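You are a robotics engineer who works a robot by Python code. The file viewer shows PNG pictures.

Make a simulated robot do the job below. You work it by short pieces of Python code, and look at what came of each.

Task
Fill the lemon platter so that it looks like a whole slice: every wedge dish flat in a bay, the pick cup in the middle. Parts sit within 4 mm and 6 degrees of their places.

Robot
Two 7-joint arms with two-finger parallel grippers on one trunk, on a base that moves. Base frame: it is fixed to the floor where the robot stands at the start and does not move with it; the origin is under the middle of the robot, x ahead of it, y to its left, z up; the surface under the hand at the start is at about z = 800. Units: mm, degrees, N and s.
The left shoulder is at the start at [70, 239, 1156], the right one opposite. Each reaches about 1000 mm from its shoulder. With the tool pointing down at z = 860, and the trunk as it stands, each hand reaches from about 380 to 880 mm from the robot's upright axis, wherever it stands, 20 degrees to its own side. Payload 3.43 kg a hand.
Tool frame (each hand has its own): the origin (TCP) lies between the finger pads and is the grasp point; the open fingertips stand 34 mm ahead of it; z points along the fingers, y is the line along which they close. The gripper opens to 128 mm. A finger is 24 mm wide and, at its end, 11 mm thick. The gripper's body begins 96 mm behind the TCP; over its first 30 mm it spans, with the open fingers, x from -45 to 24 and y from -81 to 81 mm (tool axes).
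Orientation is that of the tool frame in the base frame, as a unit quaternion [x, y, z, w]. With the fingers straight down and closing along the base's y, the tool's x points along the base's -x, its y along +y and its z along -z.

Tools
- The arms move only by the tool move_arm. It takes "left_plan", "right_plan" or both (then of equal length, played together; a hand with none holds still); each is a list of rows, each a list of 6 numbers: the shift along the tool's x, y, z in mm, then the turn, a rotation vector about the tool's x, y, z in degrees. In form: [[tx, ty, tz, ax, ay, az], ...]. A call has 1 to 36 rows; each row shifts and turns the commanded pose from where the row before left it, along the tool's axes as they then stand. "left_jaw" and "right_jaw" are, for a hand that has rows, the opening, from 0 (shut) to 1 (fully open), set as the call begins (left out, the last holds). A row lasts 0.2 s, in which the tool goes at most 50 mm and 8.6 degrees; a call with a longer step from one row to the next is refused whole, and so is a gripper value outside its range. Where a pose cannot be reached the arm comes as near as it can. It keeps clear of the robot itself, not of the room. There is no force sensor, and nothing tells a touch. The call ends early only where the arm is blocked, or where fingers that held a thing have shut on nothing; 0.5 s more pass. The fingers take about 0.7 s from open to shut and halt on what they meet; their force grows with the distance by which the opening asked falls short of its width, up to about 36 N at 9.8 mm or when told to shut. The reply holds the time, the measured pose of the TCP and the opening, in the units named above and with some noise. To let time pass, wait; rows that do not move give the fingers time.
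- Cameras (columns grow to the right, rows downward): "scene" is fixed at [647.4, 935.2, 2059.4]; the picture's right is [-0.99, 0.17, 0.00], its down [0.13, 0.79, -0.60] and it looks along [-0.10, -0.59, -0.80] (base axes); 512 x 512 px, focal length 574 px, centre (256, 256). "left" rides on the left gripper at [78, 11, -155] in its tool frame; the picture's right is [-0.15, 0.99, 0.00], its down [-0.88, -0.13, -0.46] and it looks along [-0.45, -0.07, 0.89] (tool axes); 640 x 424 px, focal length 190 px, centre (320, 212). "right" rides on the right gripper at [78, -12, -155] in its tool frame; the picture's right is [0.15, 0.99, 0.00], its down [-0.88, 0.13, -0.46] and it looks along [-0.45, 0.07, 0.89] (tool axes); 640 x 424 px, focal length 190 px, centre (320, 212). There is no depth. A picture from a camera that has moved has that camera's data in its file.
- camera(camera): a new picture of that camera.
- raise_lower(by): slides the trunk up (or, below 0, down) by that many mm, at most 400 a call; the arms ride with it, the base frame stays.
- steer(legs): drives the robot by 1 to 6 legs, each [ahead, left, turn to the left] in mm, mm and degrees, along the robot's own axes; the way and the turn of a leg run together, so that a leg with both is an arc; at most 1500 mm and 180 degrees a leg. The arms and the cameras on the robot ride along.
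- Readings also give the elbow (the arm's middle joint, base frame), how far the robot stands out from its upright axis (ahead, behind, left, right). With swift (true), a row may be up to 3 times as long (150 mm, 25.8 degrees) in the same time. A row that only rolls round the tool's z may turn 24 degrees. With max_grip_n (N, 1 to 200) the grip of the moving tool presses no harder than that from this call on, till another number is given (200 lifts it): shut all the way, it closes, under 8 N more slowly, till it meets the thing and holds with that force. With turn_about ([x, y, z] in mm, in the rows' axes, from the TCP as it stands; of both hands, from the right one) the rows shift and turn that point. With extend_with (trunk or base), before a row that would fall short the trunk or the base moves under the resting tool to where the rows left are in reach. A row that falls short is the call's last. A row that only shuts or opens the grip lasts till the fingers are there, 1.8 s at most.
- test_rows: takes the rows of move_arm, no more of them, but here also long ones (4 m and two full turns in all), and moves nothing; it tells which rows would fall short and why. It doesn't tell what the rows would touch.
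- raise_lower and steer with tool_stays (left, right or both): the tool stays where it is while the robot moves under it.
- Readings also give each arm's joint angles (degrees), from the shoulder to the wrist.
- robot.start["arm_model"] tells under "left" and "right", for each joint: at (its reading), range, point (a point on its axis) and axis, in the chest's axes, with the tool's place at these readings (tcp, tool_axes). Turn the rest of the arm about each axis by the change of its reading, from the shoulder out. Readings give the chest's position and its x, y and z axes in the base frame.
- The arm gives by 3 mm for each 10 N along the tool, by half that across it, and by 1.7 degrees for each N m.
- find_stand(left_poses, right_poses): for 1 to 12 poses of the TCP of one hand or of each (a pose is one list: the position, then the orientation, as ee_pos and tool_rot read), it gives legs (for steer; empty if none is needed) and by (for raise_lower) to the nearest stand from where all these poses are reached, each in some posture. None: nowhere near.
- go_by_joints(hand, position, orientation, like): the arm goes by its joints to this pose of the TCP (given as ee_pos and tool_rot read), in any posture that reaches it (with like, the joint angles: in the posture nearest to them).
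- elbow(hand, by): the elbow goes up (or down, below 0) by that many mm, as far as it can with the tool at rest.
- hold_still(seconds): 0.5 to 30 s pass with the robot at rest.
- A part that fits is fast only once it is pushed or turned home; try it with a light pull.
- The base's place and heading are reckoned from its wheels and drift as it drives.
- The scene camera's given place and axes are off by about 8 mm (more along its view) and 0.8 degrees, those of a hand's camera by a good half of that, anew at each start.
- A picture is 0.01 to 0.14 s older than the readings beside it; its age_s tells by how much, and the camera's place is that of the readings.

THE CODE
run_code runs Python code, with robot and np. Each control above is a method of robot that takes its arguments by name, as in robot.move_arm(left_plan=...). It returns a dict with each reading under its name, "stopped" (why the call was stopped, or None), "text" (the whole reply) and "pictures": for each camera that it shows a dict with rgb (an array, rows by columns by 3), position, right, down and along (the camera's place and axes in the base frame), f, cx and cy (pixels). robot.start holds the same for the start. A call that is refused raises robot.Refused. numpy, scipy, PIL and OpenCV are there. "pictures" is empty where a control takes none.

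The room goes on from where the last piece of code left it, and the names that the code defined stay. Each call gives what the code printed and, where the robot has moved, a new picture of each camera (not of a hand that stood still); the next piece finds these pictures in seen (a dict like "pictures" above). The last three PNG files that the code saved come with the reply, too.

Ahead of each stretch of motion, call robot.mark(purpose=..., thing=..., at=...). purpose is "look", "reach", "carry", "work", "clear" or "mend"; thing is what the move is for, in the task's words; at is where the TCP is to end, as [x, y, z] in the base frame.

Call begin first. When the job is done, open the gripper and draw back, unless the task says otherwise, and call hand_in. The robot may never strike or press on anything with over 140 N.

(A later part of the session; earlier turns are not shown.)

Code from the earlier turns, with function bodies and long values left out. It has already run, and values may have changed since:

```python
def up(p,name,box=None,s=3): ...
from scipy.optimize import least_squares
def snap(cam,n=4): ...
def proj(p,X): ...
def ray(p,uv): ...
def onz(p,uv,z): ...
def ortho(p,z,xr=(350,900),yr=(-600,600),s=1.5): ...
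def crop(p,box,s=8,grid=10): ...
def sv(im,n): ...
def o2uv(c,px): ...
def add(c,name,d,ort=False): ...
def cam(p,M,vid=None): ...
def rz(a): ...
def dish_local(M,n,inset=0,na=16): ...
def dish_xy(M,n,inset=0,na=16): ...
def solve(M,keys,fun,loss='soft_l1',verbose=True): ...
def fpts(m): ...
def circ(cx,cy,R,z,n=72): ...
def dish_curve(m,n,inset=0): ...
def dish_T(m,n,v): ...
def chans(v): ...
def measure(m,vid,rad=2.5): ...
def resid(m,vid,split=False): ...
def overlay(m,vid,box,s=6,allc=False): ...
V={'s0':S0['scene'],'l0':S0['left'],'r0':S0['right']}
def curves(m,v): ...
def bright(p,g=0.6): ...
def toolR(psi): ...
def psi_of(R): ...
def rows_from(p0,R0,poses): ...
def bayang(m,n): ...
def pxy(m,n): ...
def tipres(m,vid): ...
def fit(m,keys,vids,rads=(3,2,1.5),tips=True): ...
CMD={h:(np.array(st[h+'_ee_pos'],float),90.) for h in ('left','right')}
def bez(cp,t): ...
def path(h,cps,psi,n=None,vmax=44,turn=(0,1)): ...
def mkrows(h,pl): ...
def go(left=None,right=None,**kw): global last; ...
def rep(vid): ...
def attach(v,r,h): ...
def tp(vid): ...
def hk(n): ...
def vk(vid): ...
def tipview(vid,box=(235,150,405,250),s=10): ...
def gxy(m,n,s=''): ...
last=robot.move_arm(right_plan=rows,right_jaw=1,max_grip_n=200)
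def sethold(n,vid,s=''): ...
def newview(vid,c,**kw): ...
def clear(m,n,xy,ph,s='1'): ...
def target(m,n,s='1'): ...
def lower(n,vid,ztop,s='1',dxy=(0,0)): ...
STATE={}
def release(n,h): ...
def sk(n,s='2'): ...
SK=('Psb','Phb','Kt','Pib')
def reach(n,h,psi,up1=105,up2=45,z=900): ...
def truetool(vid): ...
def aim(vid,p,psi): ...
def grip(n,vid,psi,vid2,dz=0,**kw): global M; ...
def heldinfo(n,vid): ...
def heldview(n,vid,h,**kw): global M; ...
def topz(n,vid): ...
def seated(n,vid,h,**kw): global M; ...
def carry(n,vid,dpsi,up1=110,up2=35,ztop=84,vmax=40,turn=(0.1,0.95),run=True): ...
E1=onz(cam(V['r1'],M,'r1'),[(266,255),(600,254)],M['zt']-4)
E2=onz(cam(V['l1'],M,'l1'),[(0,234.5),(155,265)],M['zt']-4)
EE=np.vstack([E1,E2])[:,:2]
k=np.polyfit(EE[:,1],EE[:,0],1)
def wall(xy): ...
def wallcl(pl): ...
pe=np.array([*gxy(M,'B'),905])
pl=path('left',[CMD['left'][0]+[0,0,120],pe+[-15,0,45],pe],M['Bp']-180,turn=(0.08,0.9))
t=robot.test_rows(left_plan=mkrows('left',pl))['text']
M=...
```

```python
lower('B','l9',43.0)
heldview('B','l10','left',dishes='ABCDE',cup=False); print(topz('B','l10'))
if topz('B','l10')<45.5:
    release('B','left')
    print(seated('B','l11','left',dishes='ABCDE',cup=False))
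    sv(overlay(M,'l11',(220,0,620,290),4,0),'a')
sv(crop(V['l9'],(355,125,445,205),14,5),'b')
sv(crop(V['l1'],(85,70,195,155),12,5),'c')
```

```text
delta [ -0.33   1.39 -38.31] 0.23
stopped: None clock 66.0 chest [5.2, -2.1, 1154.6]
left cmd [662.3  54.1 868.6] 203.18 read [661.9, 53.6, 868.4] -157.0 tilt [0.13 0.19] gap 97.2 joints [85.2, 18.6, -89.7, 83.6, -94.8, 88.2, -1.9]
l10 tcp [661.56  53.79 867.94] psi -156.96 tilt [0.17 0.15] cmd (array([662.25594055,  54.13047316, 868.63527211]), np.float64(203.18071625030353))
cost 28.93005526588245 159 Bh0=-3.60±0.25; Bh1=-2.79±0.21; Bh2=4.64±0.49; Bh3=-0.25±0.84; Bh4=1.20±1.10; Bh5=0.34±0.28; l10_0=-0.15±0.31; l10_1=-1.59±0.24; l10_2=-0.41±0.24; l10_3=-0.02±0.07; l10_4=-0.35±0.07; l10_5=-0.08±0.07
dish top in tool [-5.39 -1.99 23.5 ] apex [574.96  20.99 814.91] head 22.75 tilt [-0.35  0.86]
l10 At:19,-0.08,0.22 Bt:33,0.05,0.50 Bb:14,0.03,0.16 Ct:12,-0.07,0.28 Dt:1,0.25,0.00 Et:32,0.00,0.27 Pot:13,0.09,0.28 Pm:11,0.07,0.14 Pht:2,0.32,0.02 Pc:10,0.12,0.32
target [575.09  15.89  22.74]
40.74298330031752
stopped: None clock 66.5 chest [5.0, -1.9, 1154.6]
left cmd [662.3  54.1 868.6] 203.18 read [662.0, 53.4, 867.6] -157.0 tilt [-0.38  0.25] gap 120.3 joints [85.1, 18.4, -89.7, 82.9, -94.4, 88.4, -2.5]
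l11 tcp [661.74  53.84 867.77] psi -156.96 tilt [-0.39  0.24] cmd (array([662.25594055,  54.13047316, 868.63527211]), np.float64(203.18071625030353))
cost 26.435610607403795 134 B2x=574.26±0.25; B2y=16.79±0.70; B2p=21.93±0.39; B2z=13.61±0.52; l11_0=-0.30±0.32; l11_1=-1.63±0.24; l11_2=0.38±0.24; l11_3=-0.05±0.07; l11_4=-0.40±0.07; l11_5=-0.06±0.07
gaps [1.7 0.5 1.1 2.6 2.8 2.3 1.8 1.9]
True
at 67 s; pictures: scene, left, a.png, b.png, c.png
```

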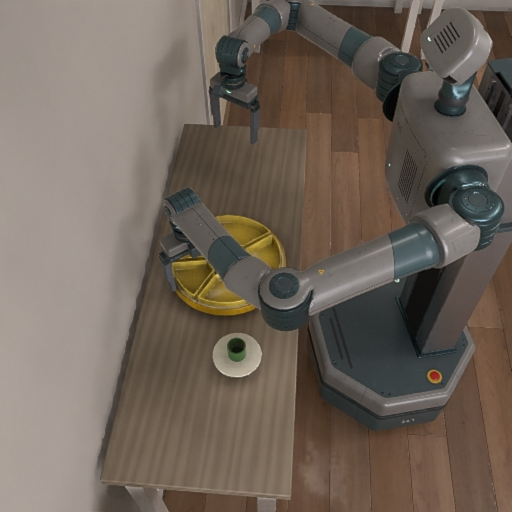

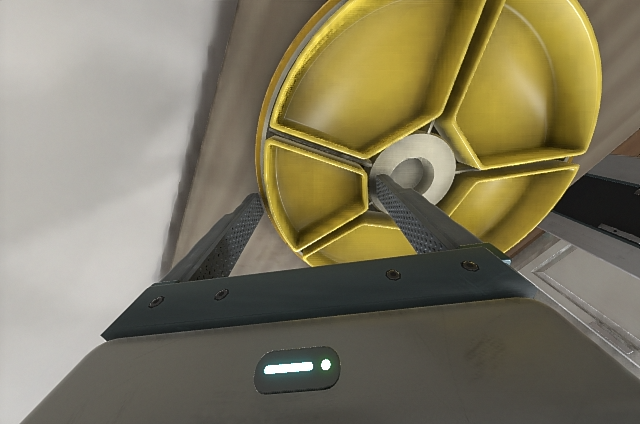

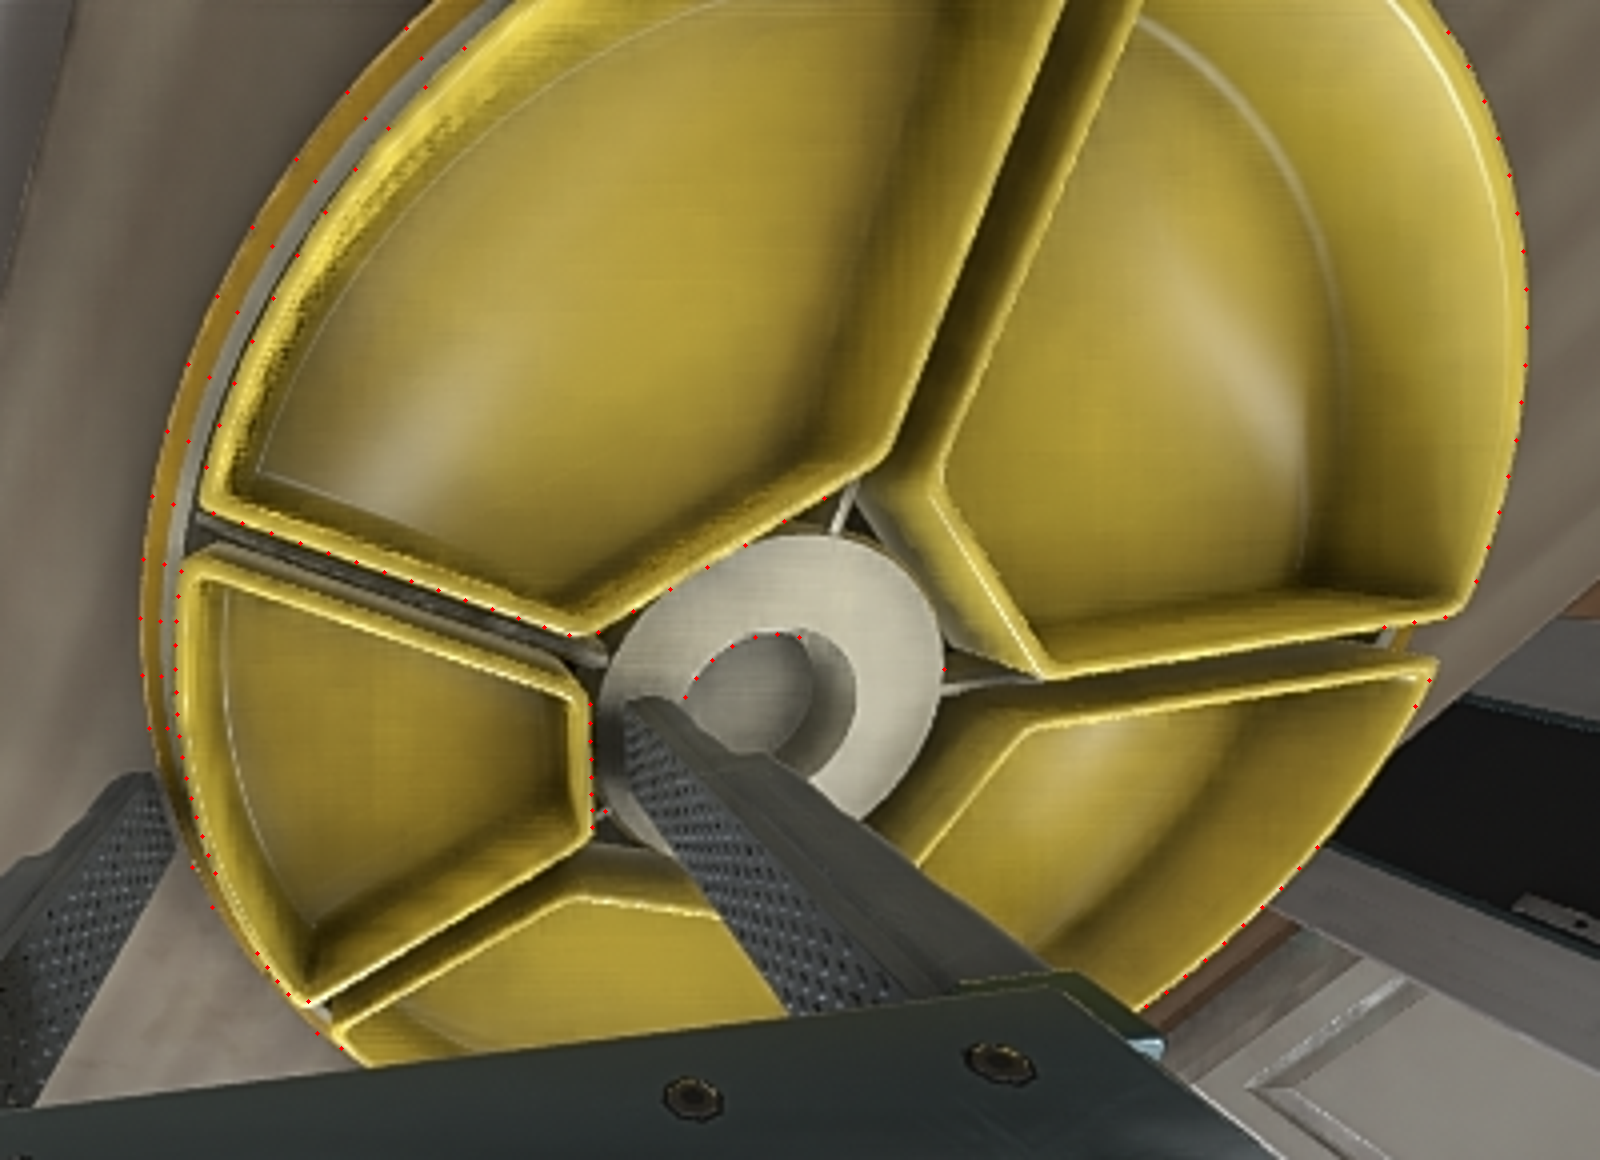

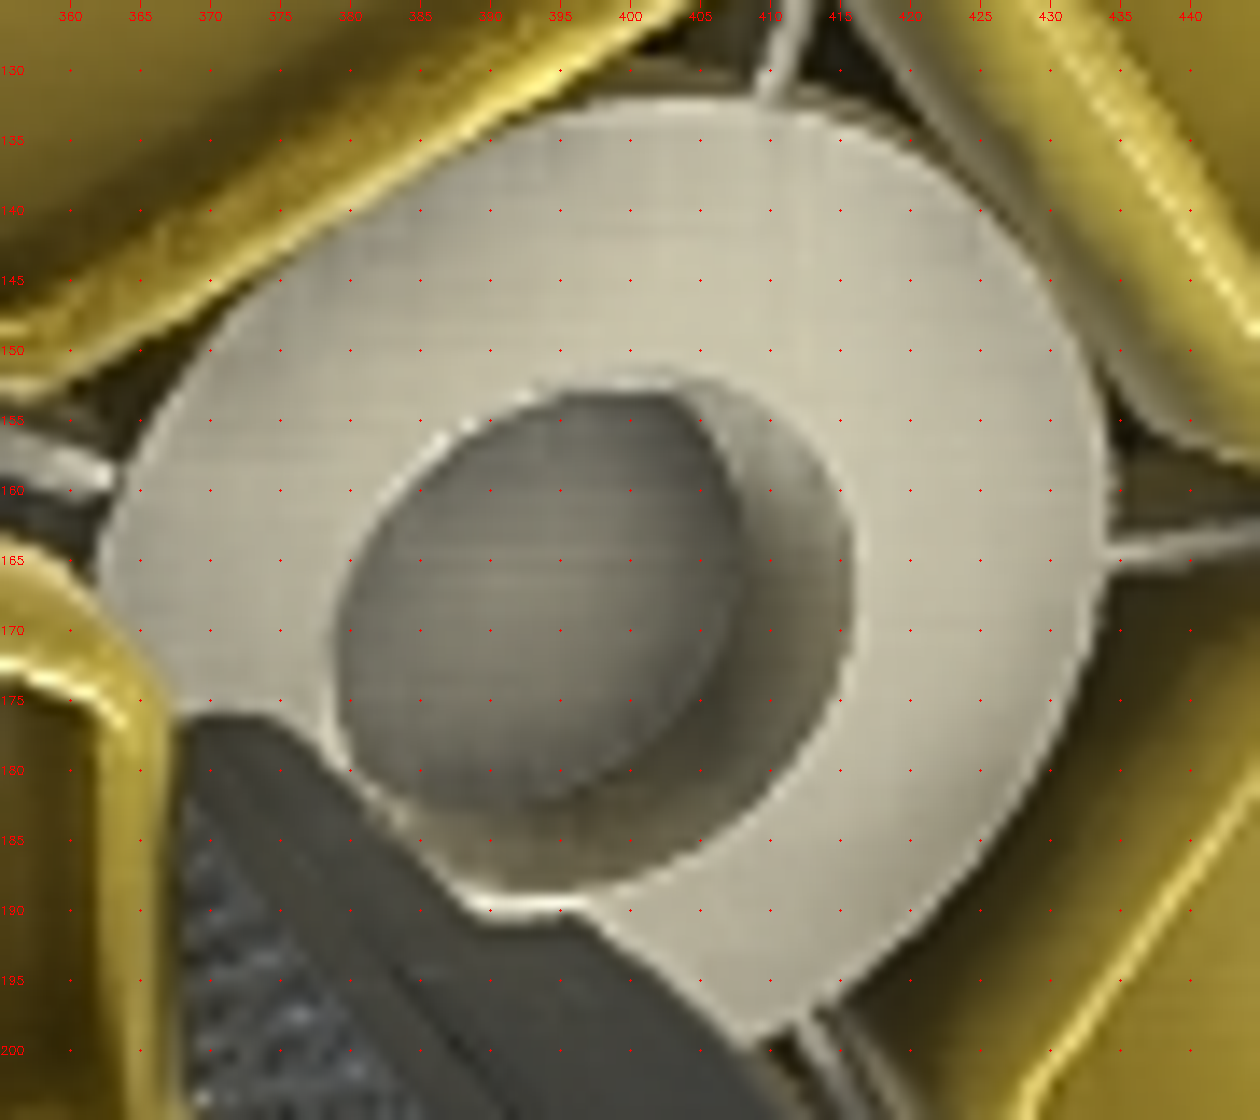

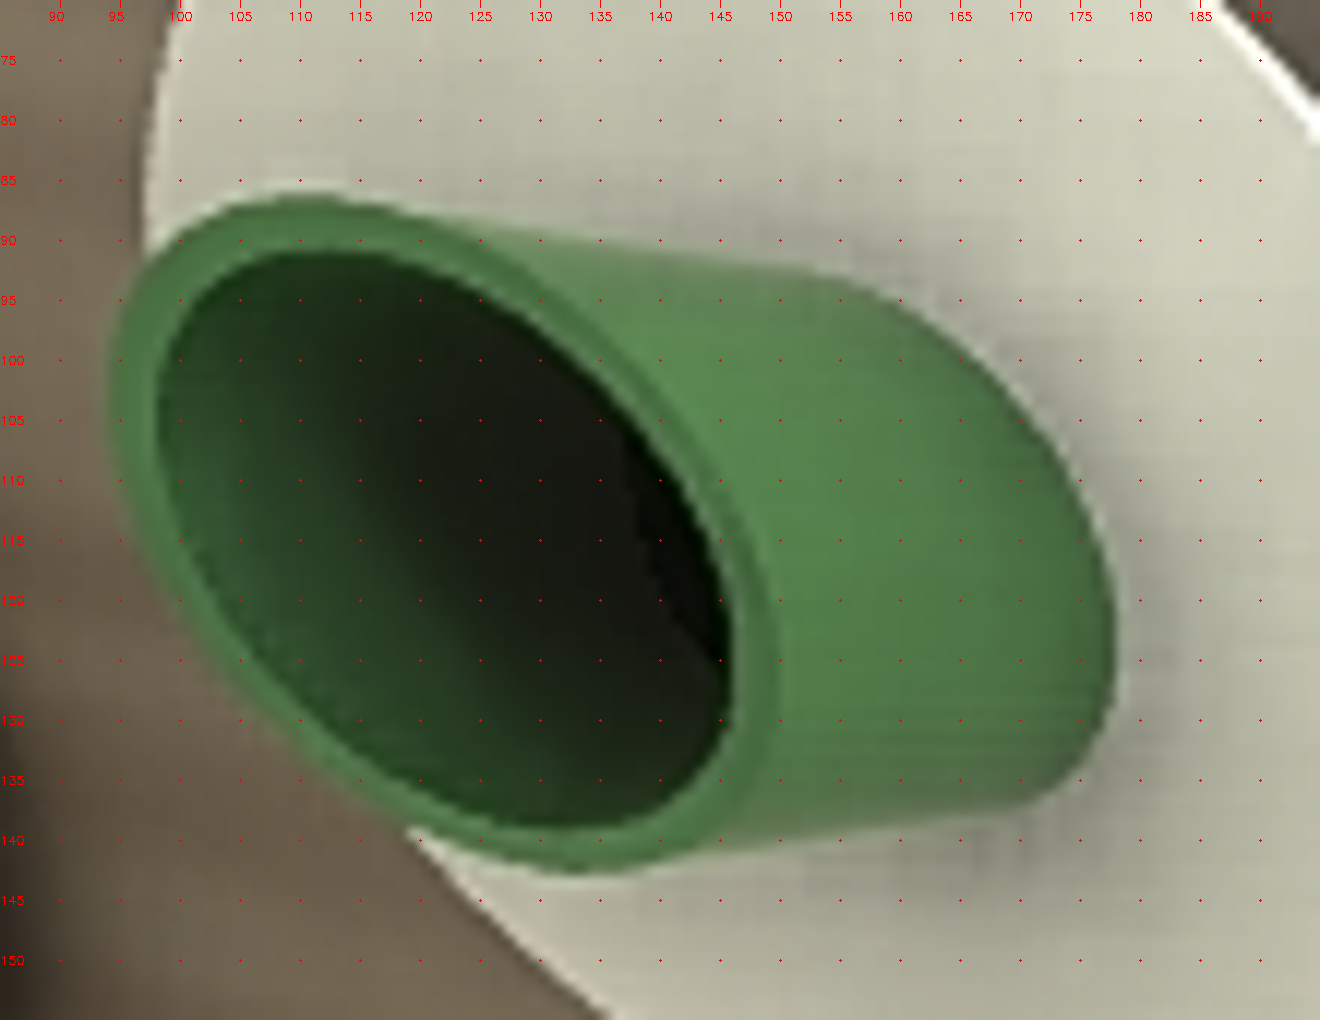

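```python
def cfit(X):
    X=X[:,:2]; r=least_squares(lambda q:np.linalg.norm(X-q[:2],axis=1)-q[2],[*X.mean(0),20]); return r.x.round(2),r.fun.round(1)
c=cam(V['l9'],M,'l9'); U=lambda L:np.array(L)/14+[355,125]
print('hole top',cfit(onz(c,U([(333,640),(360,545),(430,458),(520,405),(620,388),(720,382),(790,420),(840,490),(856,580),(835,690),(780,780),(690,850),(590,888),(500,893)]),M['zt']+M['Hh'])))
print('hub top',cfit(onz(c,U([(97,570),(120,470),(180,355),(290,245),(440,150),(620,97),(820,107),(960,175),(1060,295),(1110,470),(1085,670),(1005,820),(900,940)]),M['zt']+M['Hh'])))
for z in (4,8,12): print('floor',z,cfit(onz(c,U([(680,405),(725,470),(743,560),(725,650),(680,725),(620,775),(550,802)]),M['zt']+z)))
c=cam(V['l1'],M,'l1'); U=lambda L:np.array(L)/12+[85,70]
for z in (72,76,80): print('cup top',z,cfit(onz(c,U([(107,370),(140,260),(220,205),(310,192),(420,213),(560,290),(690,420),(765,570),(778,700),(740,815),(660,862),(570,874),(430,840),(300,755),(180,610),(125,490)]),M['zt']+z)))
for z in (34.5,38): print('cup bot',z,cfit(onz(c,U([(840,275),(940,325),(1030,420),(1095,540),(1116,650),(1095,745),(1030,803)]),M['zt']+z)))
print(M['Px1'],M['Py1'],M['Kx'],M['Ky'])
```

```text
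hole top (array([573.36,  15.68,  22.64]), array([-0.2,  0.3,  0.3, -0.2, -1. ,  0.4,  0.5,  0.2, -0.2, -0.1, -0. ,
       -0.3, -0.1,  0.4]))
hub top (array([574.01,  15.23,  43.96]), array([-0.6,  0.3,  0.7,  0. , -0.2, -0.3, -0.1,  0.1,  0. ,  0. ,  0.2,
       -0.1, -0. ]))
floor 4 (array([571.51,  16.86,  21.17]), array([ 0.3, -0.2, -0.3, -0. ,  0.3,  0.2, -0.3]))
floor 8 (array([573.25,  16.27,  20.83]), array([ 0.3, -0.2, -0.3, -0. ,  0.3,  0.2, -0.3]))
floor 12 (array([575.  ,  15.68,  20.49]), array([ 0.3, -0.2, -0.3, -0. ,  0.3,  0.2, -0.3]))
cup top 72 (array([589.99, 296.03,  22.66]), array([ 0. ,  0.2, -0. , -0.1, -0. , -0. ,  0.2,  0. , -0.3,  0.2, -0.1,
       -0.1,  0.2,  0.2, -0.2, -0.2]))
cup top 76 (array([589.93, 299.69,  22.19]), array([ 0. ,  0.2, -0. , -0.1, -0. , -0. ,  0.2,  0. , -0.2,  0.2, -0.1,
       -0.1,  0.2,  0.2, -0.2, -0.2]))
cup top 80 (array([589.87, 303.36,  21.71]), array([ 0. ,  0.2, -0. , -0.1, -0. , -0. ,  0.2,  0. , -0.2,  0.2, -0.1,
       -0.1,  0.2,  0.2, -0.2, -0.2]))
cup bot 34.5 (array([589.93, 296.43,  22.68]), array([-0.1,  0.3, -0.1, -0.2,  0. ,  0.3, -0.1]))
cup bot 38 (array([589.89, 299.1 ,  22.33]), array([-0.1,  0.3, -0.1, -0.2,  0. ,  0.3, -0.1]))
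574.6703712041792 15.714079862032225 589.9241868356378 300.2044861608428
at 67 s; pictures: none, as the robot has not moved
```

```python
sv(np.hstack([crop(bright(V['l6']),(30,265,150,365),7,10),crop(bright(V['l4']),(60,240,180,340),7,10)]),'a')
sv(np.hstack([crop(bright(V['r5']),(510,190,640,300),7,10),crop(bright(V['r0']),(470,180,600,290),7,10)]),'b')
vr=snap('right',4); sv(np.hstack([crop(bright(V['l8']),(200,0,500,150),3,20),crop(bright(V['l3']),(0,30,300,180),3,20)]),'c')
```

```text
at 67 s; pictures: a.png, b.png, c.png
```

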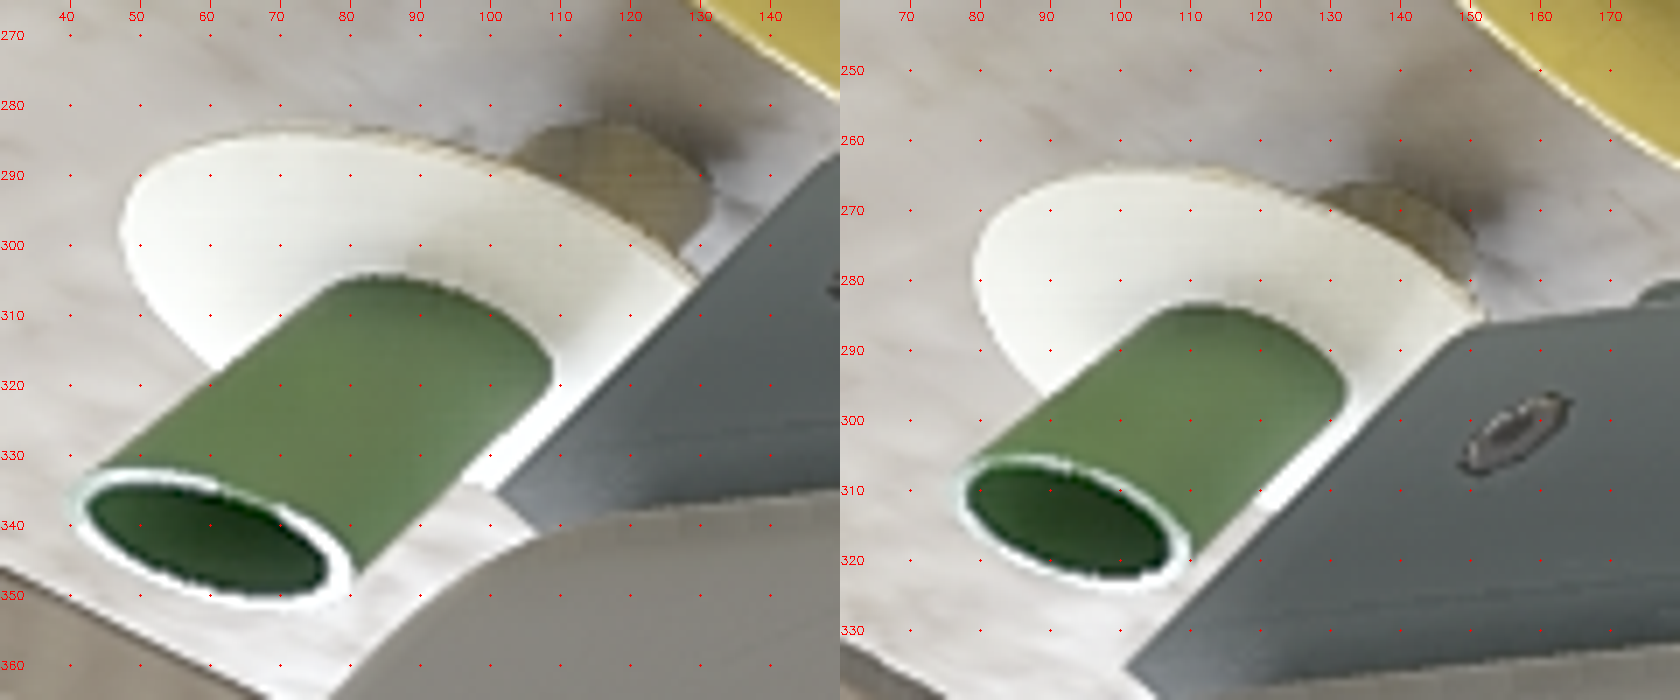

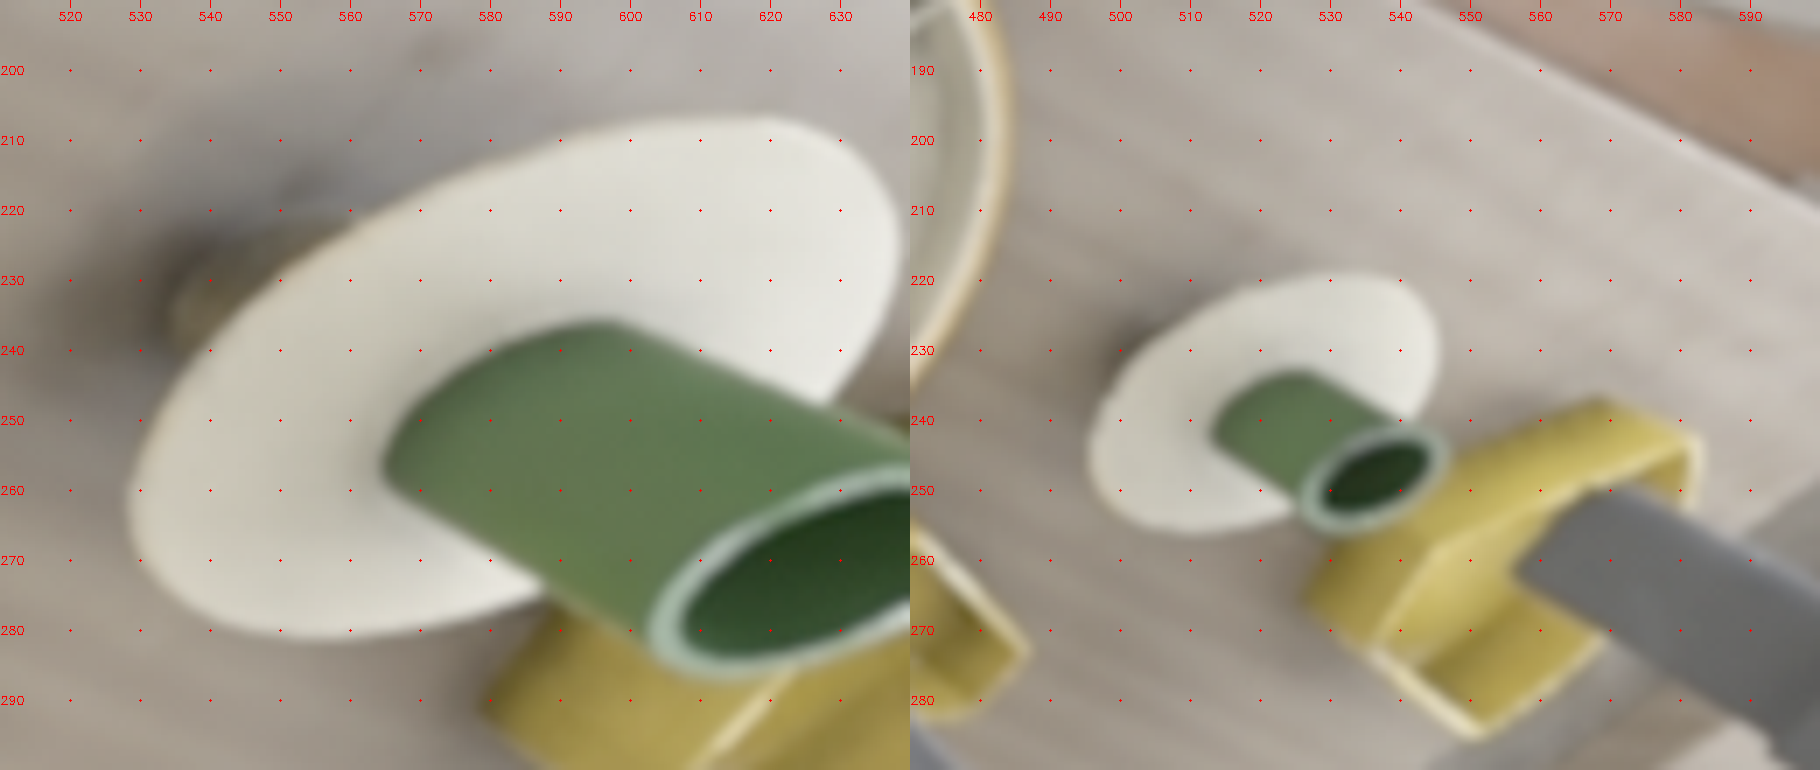

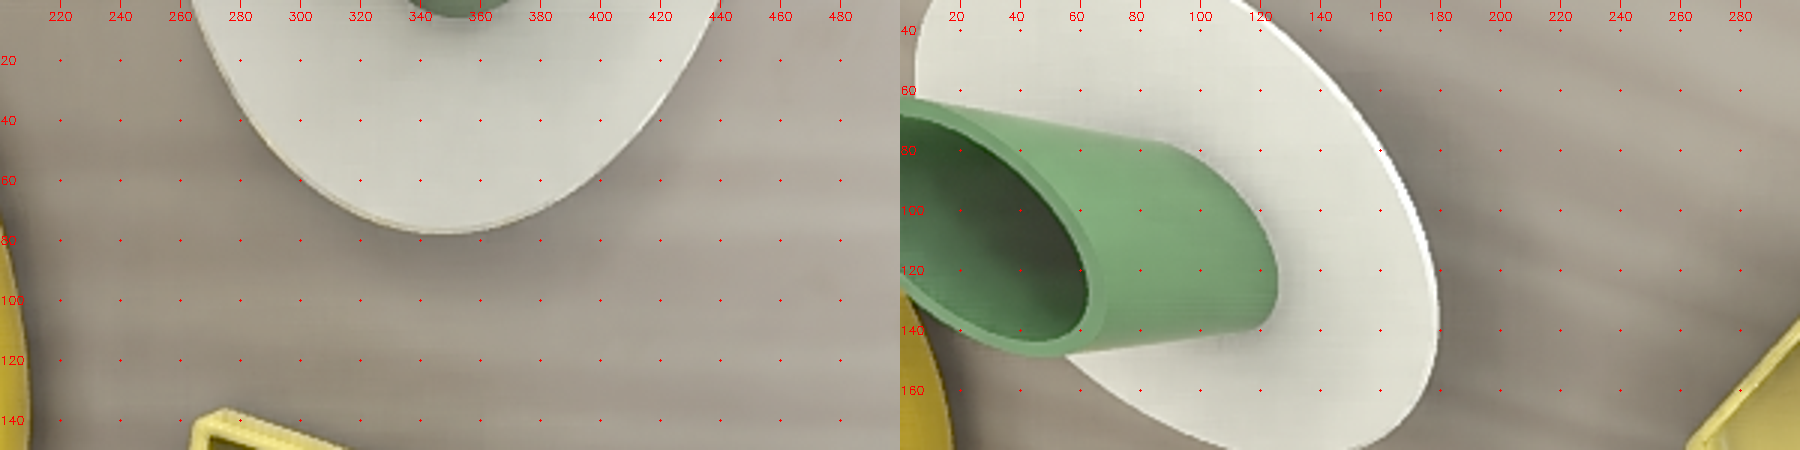

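```python
c=cam(V['l6'],M,'l6'); U=lambda L:np.array(L)/7+[30,265]
for z in (-4,0): print('peg',z,cfit(onz(c,U([(555,130),(595,121),(640,127),(685,152),(712,185),(708,215)]),M['zt']+z)))
pe=np.array([M['Kx'],M['Ky'],927]); pl=path('left',[CMD['left'][0]+[0,0,115],pe+[0,0,30],pe],CMD['left'][1])
print(np.round([np.r_[q,b] for q,b in pl]).tolist())
t=robot.test_rows(left_plan=mkrows('left',pl))['text'];print(t)
if 'every row' in t:
    robot.mark(purpose='reach',thing='pick cup',at=[float(x) for x in pe]); go(left=pl)
    newview('l12','left',dishes='',plat=False,state=dict(STATE),pst='1',skip=())
    sv(crop(V['l12'],(250,100,400,240),8,10),'a')
```

```text
peg -4 (array([589.15, 299.73,  17.97]), array([ 0.1, -0.4,  0.4, -0. , -0.1,  0. ]))
peg 0 (array([589.  , 292.11,  17.65]), array([ 0.1, -0.4,  0.4, -0. , -0.1,  0. ]))
[[661.0, 57.0, 890.0, 203.0], [654.0, 82.0, 924.0, 203.0], [643.0, 120.0, 942.0, 203.0], [631.0, 161.0, 951.0, 203.0], [619.0, 203.0, 953.0, 203.0], [606.0, 244.0, 950.0, 203.0], [594.0, 285.0, 940.0, 203.0], [590.0, 300.0, 927.0, 203.0]]
every row is in reach
stopped: None clock 68.7 chest [4.8, -0.3, 1155.0]
left cmd [589.9 300.2 927. ] 203.18 read [590.7, 298.1, 926.9] -157.0 tilt [-0.29  0.19] gap 120.3 joints [88.6, 51.2, -86.5, 105.3, -90.2, 92.8, -12.9]
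l12 tcp [589.56 299.04 925.7 ] psi -156.94 tilt [-0.34  0.14] cmd (array([589.92418684, 300.20448616, 927.        ]), 203.18071625030353)
at 69 s; pictures: scene, left, a.png
```

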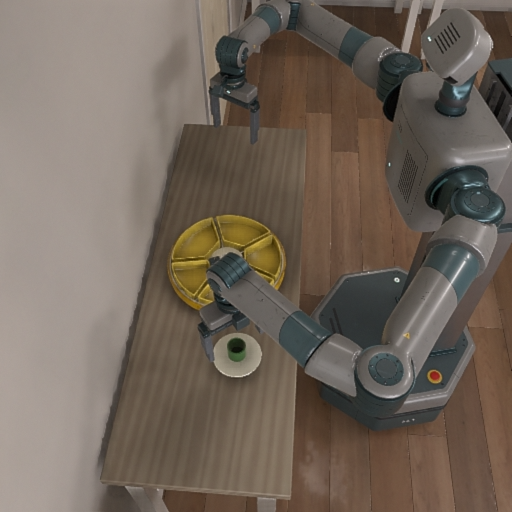

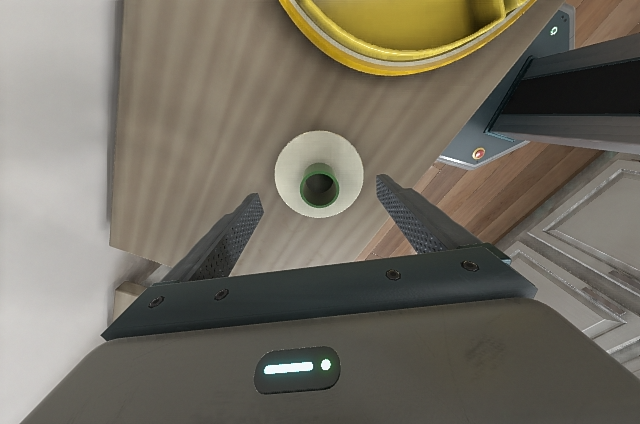

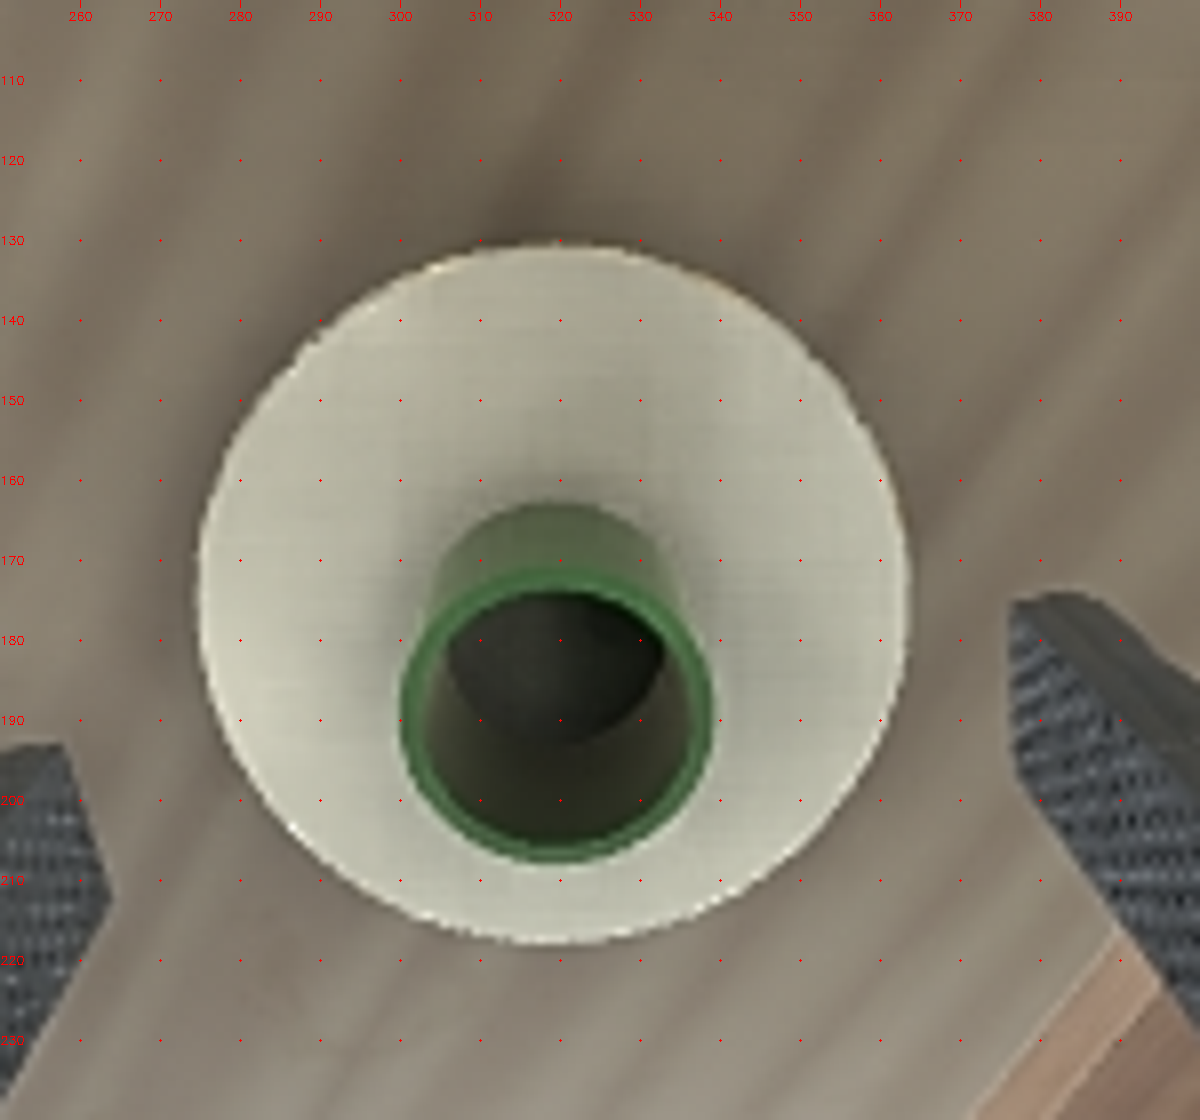

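```python
M.update(Kr=22.1,Kz=38.5,Kh=38.0)
V['l12'].update(dishes='D',plat=True,skip=('Psb','Phb','Pib','Pit','Pst','Pot','Dt'))
M=fit(M,vk('l12'),['l12'],(4,2,1.5),tips=False); rep('l12'); print(truetool('l12')[0])
p,a=aim('l12',[M['Kx'],M['Ky'],M['zt']+81],CMD['left'][1]); a=CMD['left'][1]; print(p)
robot.mark(purpose='reach',thing='pick cup',at=[float(x) for x in p])
go(left=path('left',[p+[0,0,20],p],a,vmax=20),left_jaw=0.53)
newview('l13','left',dishes='',plat=False)
M=fit(M,vk('l13'),['l13'],(4,2,1.5),tips=False); rep('l13'); q,Rt=truetool('l13'); off=Rt.T@(np.array([M['Kx'],M['Ky'],M['zt']+60])-q); print(q,off)
if abs(off[1])<2.5 and abs(off[0])<4:
    go(left=[CMD['left']],left_jaw=0,max_grip_n=25)
    newview('l14','left',dishes='',plat=False)
    M=fit(M,vk('l14'),['l14'],(4,2,1.5),tips=False); rep('l14'); q,Rt=truetool('l14'); off=Rt.T@(np.array([M['Kx'],M['Ky'],M['zt']+60])-q); print(q,off)
    if 39<last['left_finger_gap']<47:
        p0=CMD['left'][0]; PK=p0.copy(); pe=p0+[M['Px1']-M['Kx'],M['Py1']-M['Ky'],52]
        pl=path('left',[p0+[0,0,100],pe+[0,0,45],pe],a,vmax=40); print(np.round([w-p0 for w,b in pl]).tolist())
        robot.mark(purpose='carry',thing='pick cup',at=[float(x) for x in pe]); go(left=pl)
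        newview('l15','left',dishes='ABCDE',state=dict(STATE),pst='1',cup=False,skip=SK+('Pc','Pht','Pst'),polys=[[(int(319+62*np.cos(t)),int(187+62*np.sin(t))) for t in np.arange(0,6.28,.3)]])
        M=fit(M,vk('l15'),['l15'],(4,2,1.5),tips=False); rep('l15'); sv(overlay(M,'l15',(170,20,470,290),5,0),'a')
        sv(np.hstack([crop(V[w],(250,115,390,255),6,10) for w in('l14','l15')]),'b')
```

```text
cost 16.731041026965162 85 l12_0=-1.89±0.46; l12_1=0.17±0.45; l12_2=0.14±0.32; l12_3=-0.08±0.10; l12_4=-0.22±0.10; l12_5=0.02±0.06
l12 Pob:14,0.28,0.22 Pm:13,-0.06,0.26 Kt:15,0.25,0.17 Kb:9,0.30,0.27 St:28,0.03,0.28
[591.9118716  300.08616284 925.74641653]
[587.93650207 300.32280948 885.65559026]
stopped: None clock 70.1 chest [4.7, -0.0, 1155.0]
left cmd [587.9 300.3 885.7] 203.18 read [587.4, 298.7, 884.6] -157.0 tilt [0.03 0.25] gap 68.0 joints [84.8, 51.5, -87.6, 106.0, -93.9, 89.2, -12.5]
l13 tcp [586.33 300.2  884.5 ] psi -156.97 tilt [0.01 0.15] cmd (array([587.93650207, 300.32280948, 885.65559026]), 203.18071625030353)
cost 9.606567341658728 48 l13_0=-2.15±0.42; l13_1=-0.50±0.42; l13_2=-0.36±0.37; l13_3=0.06±0.11; l13_4=-0.18±0.12; l13_5=0.02±0.15
l13 Kt:14,0.15,0.25 Kb:7,0.36,0.43 St:21,-0.05,0.14
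[589.11794021 300.13367274 884.52064725] [ 0.26987687 -0.69197636 21.121088  ]
stopped: None clock 71.3 chest [4.7, -0.0, 1155.0]
left cmd [587.9 300.3 885.7] 203.18 read [587.6, 299.1, 884.7] -157.0 tilt [-0.13  0.22] gap 43.1 joints [84.8, 51.5, -87.6, 105.9, -93.8, 89.4, -12.6]
l14 tcp [585.72 300.25 883.86] psi -157.04 tilt [-0.1   0.16] cmd (array([587.93650207, 300.32280948, 885.65559026]), 203.18071625030353)
cost 10.825726370394602 39 l14_0=-2.59±0.46; l14_1=0.01±0.43; l14_2=-0.56±0.38; l14_3=0.03±0.12; l14_4=-0.30±0.12; l14_5=-0.02±0.15
l14 Kt:8,0.07,0.25 Kb:6,-0.17,0.55 St:19,0.02,0.12
[589.15795188 300.79869973 884.32415865] [ 0.88901377 -0.38870713 20.9221224 ]
[[-0.0, -3.0, 18.0], [-1.0, -26.0, 46.0], [-3.0, -59.0, 63.0], [-5.0, -94.0, 73.0], [-7.0, -130.0, 79.0], [-9.0, -166.0, 82.0], [-11.0, -203.0, 81.0], [-13.0, -239.0, 77.0], [-15.0, -274.0, 66.0], [-15.0, -284.0, 52.0]]
stopped: None clock 74.0 chest [5.6, -1.6, 1155.9]
left cmd [572.7  15.8 937.7] 203.18 read [572.1, 15.7, 936.5] -157.0 tilt [-0.06  0.32] gap 43.1 joints [90.2, 18.5, -87.2, 100.1, -89.5, 92.9, 14.7]
l15 tcp [571.18  15.04 935.17] psi -157.01 tilt [-0.14  0.24] cmd (array([572.68268644,  15.83240319, 937.65559026]), 203.18071625030353)
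cost 35.545188461828126 148 l15_0=-1.31±0.42; l15_1=-0.44±0.49; l15_2=0.41±0.17; l15_3=-0.06±0.09; l15_4=-0.20±0.07; l15_5=-0.02±0.08
l15 At:24,0.07,0.38 Bt:22,-0.32,0.42 Ct:18,-0.25,0.44 Dt:5,1.05,0.21 Et:38,-0.04,0.15 Pot:32,0.26,0.56 Pm:3,-0.41,0.50
at 74 s; pictures: scene, left, a.png, b.png
```

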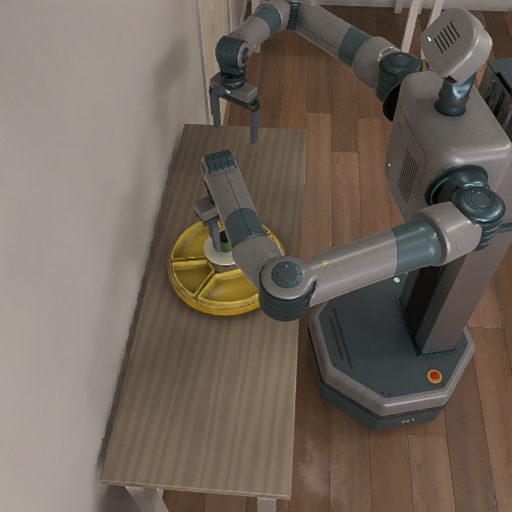

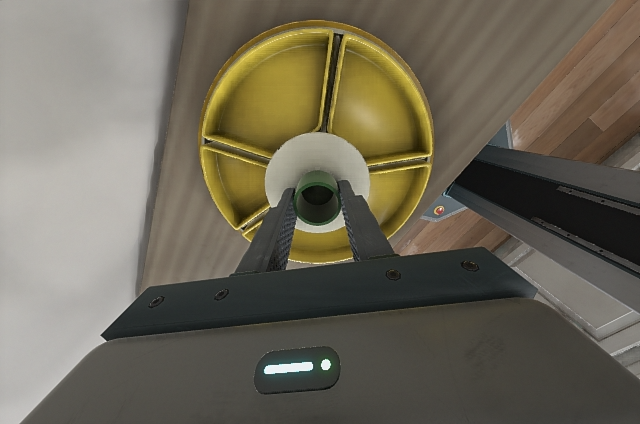

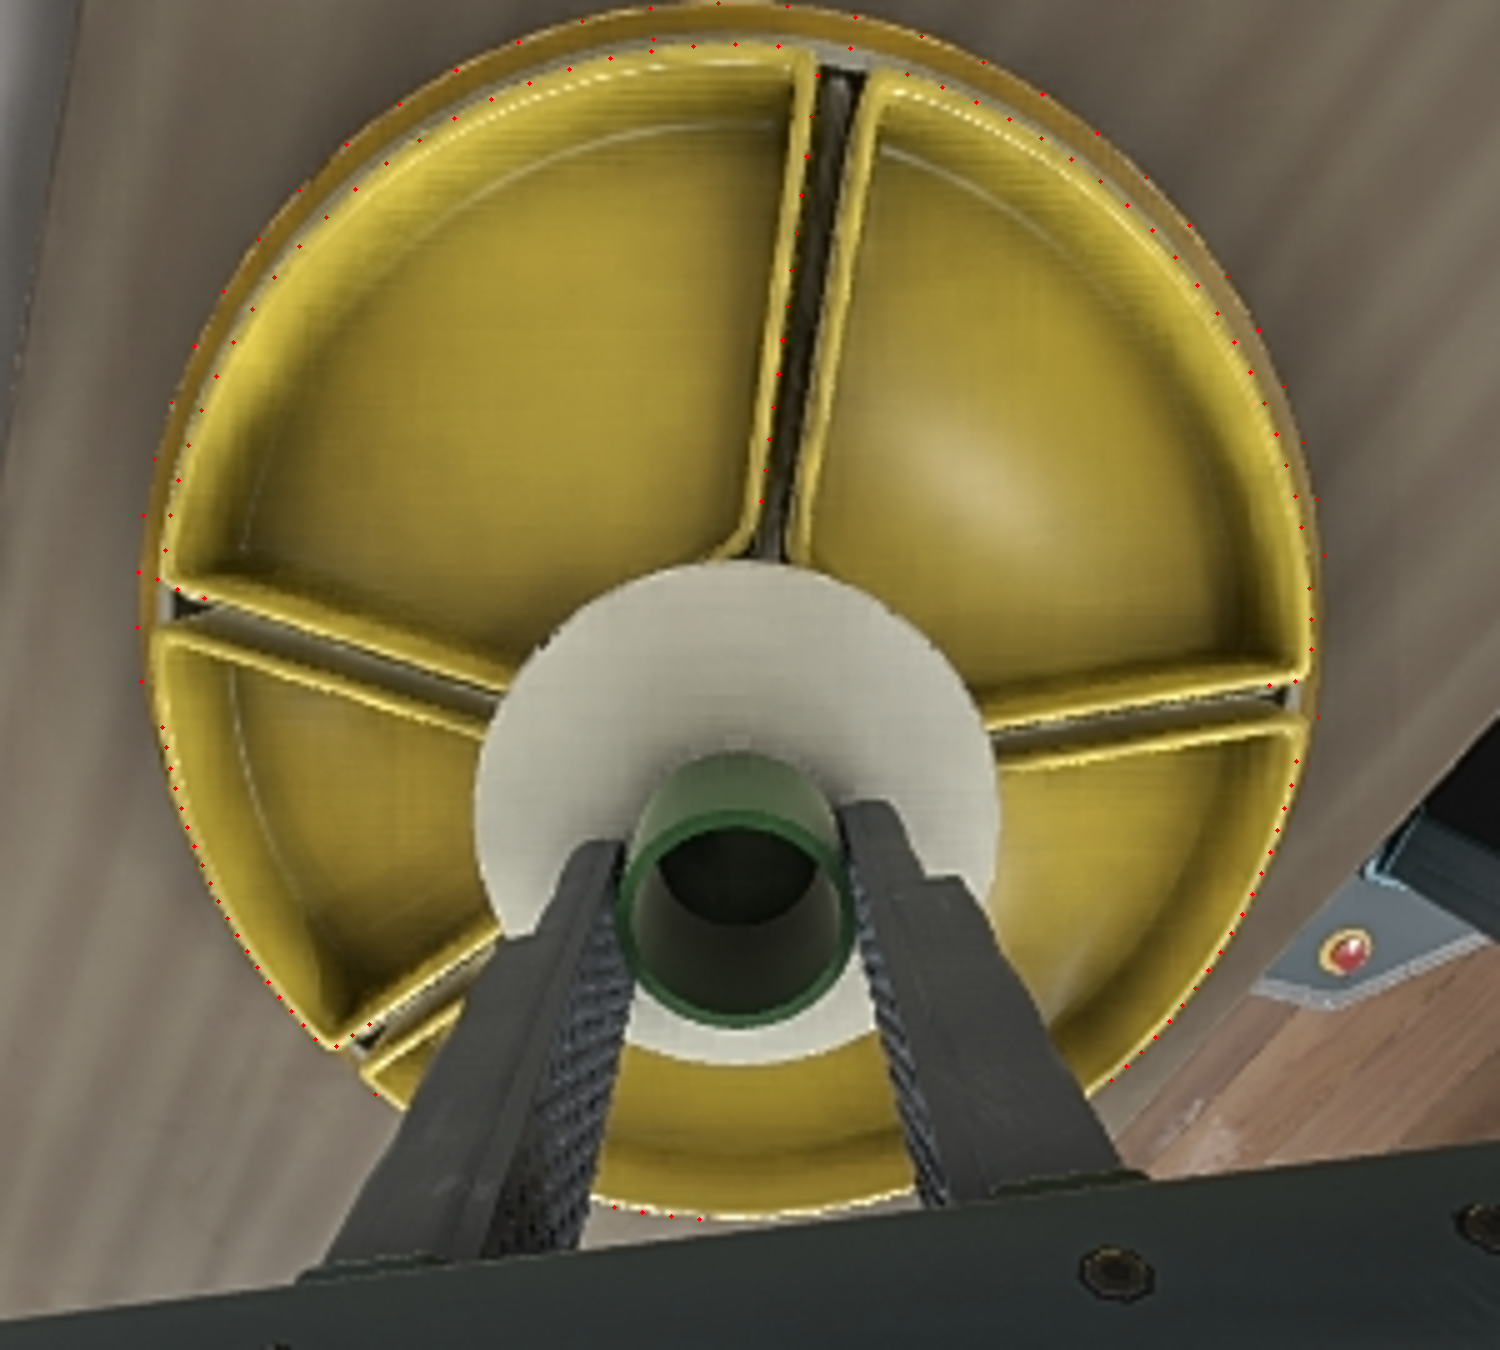

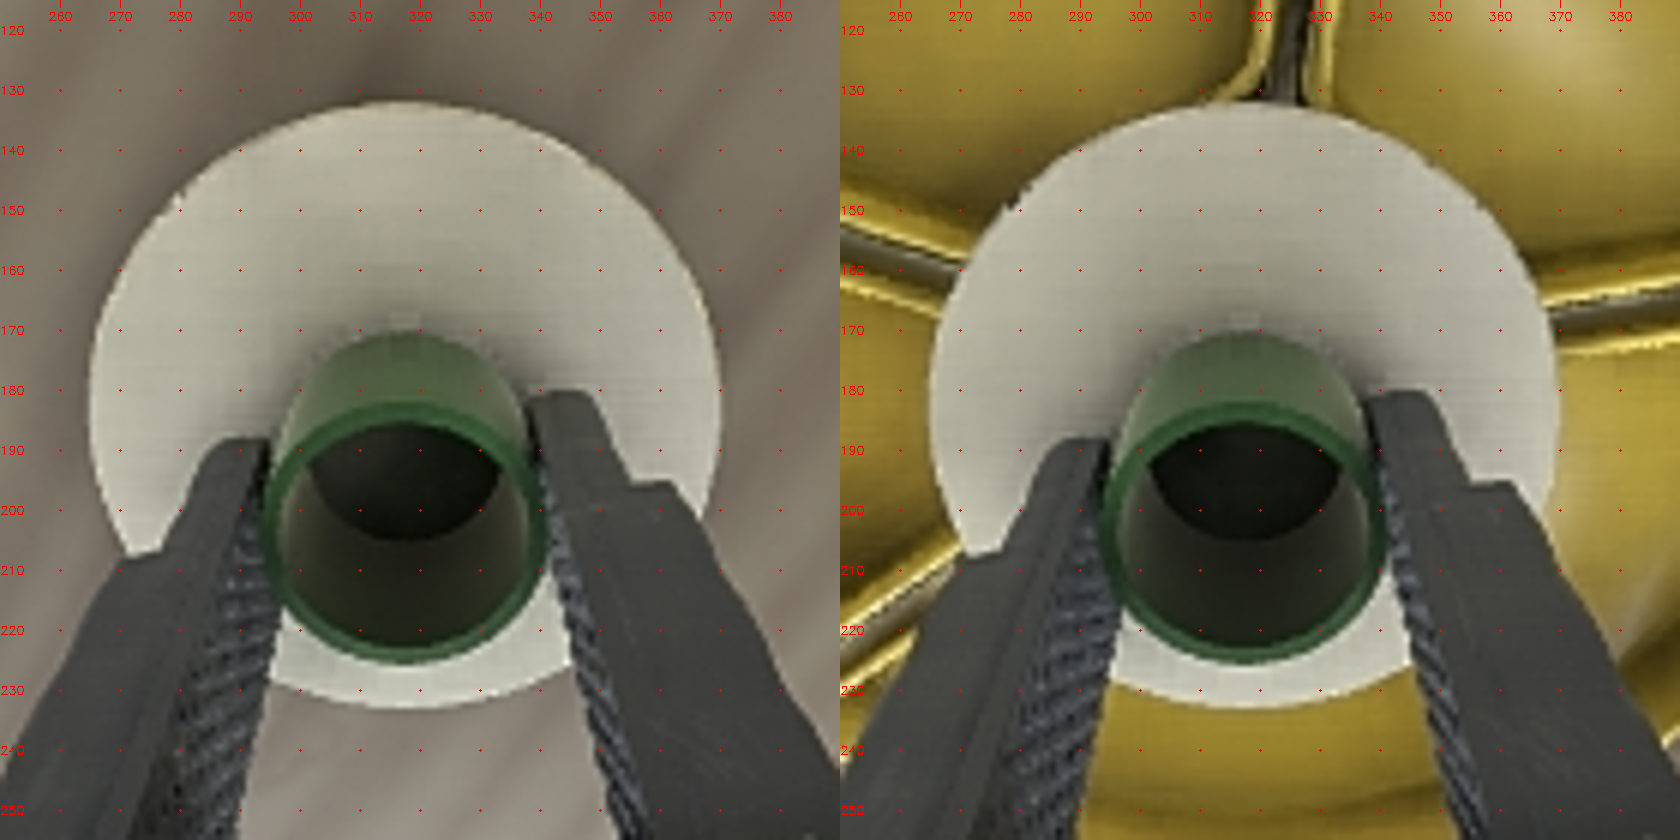

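```python
q,Rt=truetool('l14'); peg=Rt.T@(np.array([M['Kx'],M['Ky'],M['zt']-4])-q)
def pegnow(vid):
    q,Rt=truetool(vid); return q+Rt@peg-[M['Px1'],M['Py1'],M['zt']-4]
e=pegnow('l15'); print(e); d=np.array([-0.3,0,12.7])-e
p0,a0=CMD['left']
pl=[(p0+[d[0]*f,d[1]*f,d[2]*g],a0) for f,g in ((.7,.08),(1,.25),(1,.45),(1,.65),(1,.82),(1,.94),(1,1))]
robot.mark(purpose='carry',thing='pick cup',at=[float(x) for x in pl[-1][0]]); go(left=pl)
KW=dict(dishes='ABCDE',state=dict(STATE),pst='1',cup=False,skip=SK+('Pc','Pht','Pst'),polys=V['l15']['polys'])
newview('l16','left',**KW)
M=fit(M,vk('l16'),['l16'],(4,2,1.5),tips=False); rep('l16'); print(pegnow('l16'))
sv(np.hstack([crop(V[w],(250,115,390,255),6,10) for w in('l15','l16')]),'b')
```

```text
[-1.10387657 -0.63957065 50.35550833]
stopped: None clock 75.7 chest [5.8, -1.8, 1155.8]
left cmd [573.5  16.5 900. ] 203.18 read [573.4, 15.6, 899.0] -157.0 tilt [-0.06  0.32] gap 43.1 joints [87.3, 18.5, -89.0, 99.9, -92.6, 90.8, 14.4]
l16 tcp [571.07  16.31 899.65] psi -156.93 tilt [-0.11  0.31] cmd (array([573.48656301,  16.47197384, 900.00008193]), 203.18071625030353)
cost 34.961103812778504 134 l16_0=-2.03±0.35; l16_1=-1.98±0.44; l16_2=1.06±0.13; l16_3=0.11±0.09; l16_4=-0.22±0.06; l16_5=0.03±0.08
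l16 At:24,-0.14,0.40 Bt:24,-0.22,0.39 Ct:19,0.08,0.38 Dt:1,0.88,0.00 Et:35,-0.07,0.15 Pot:24,0.57,0.46 Pm:1,-0.69,0.00
[ 0.03662905 -0.78111545 13.33816176]
at 76 s; pictures: scene, left, b.png
```

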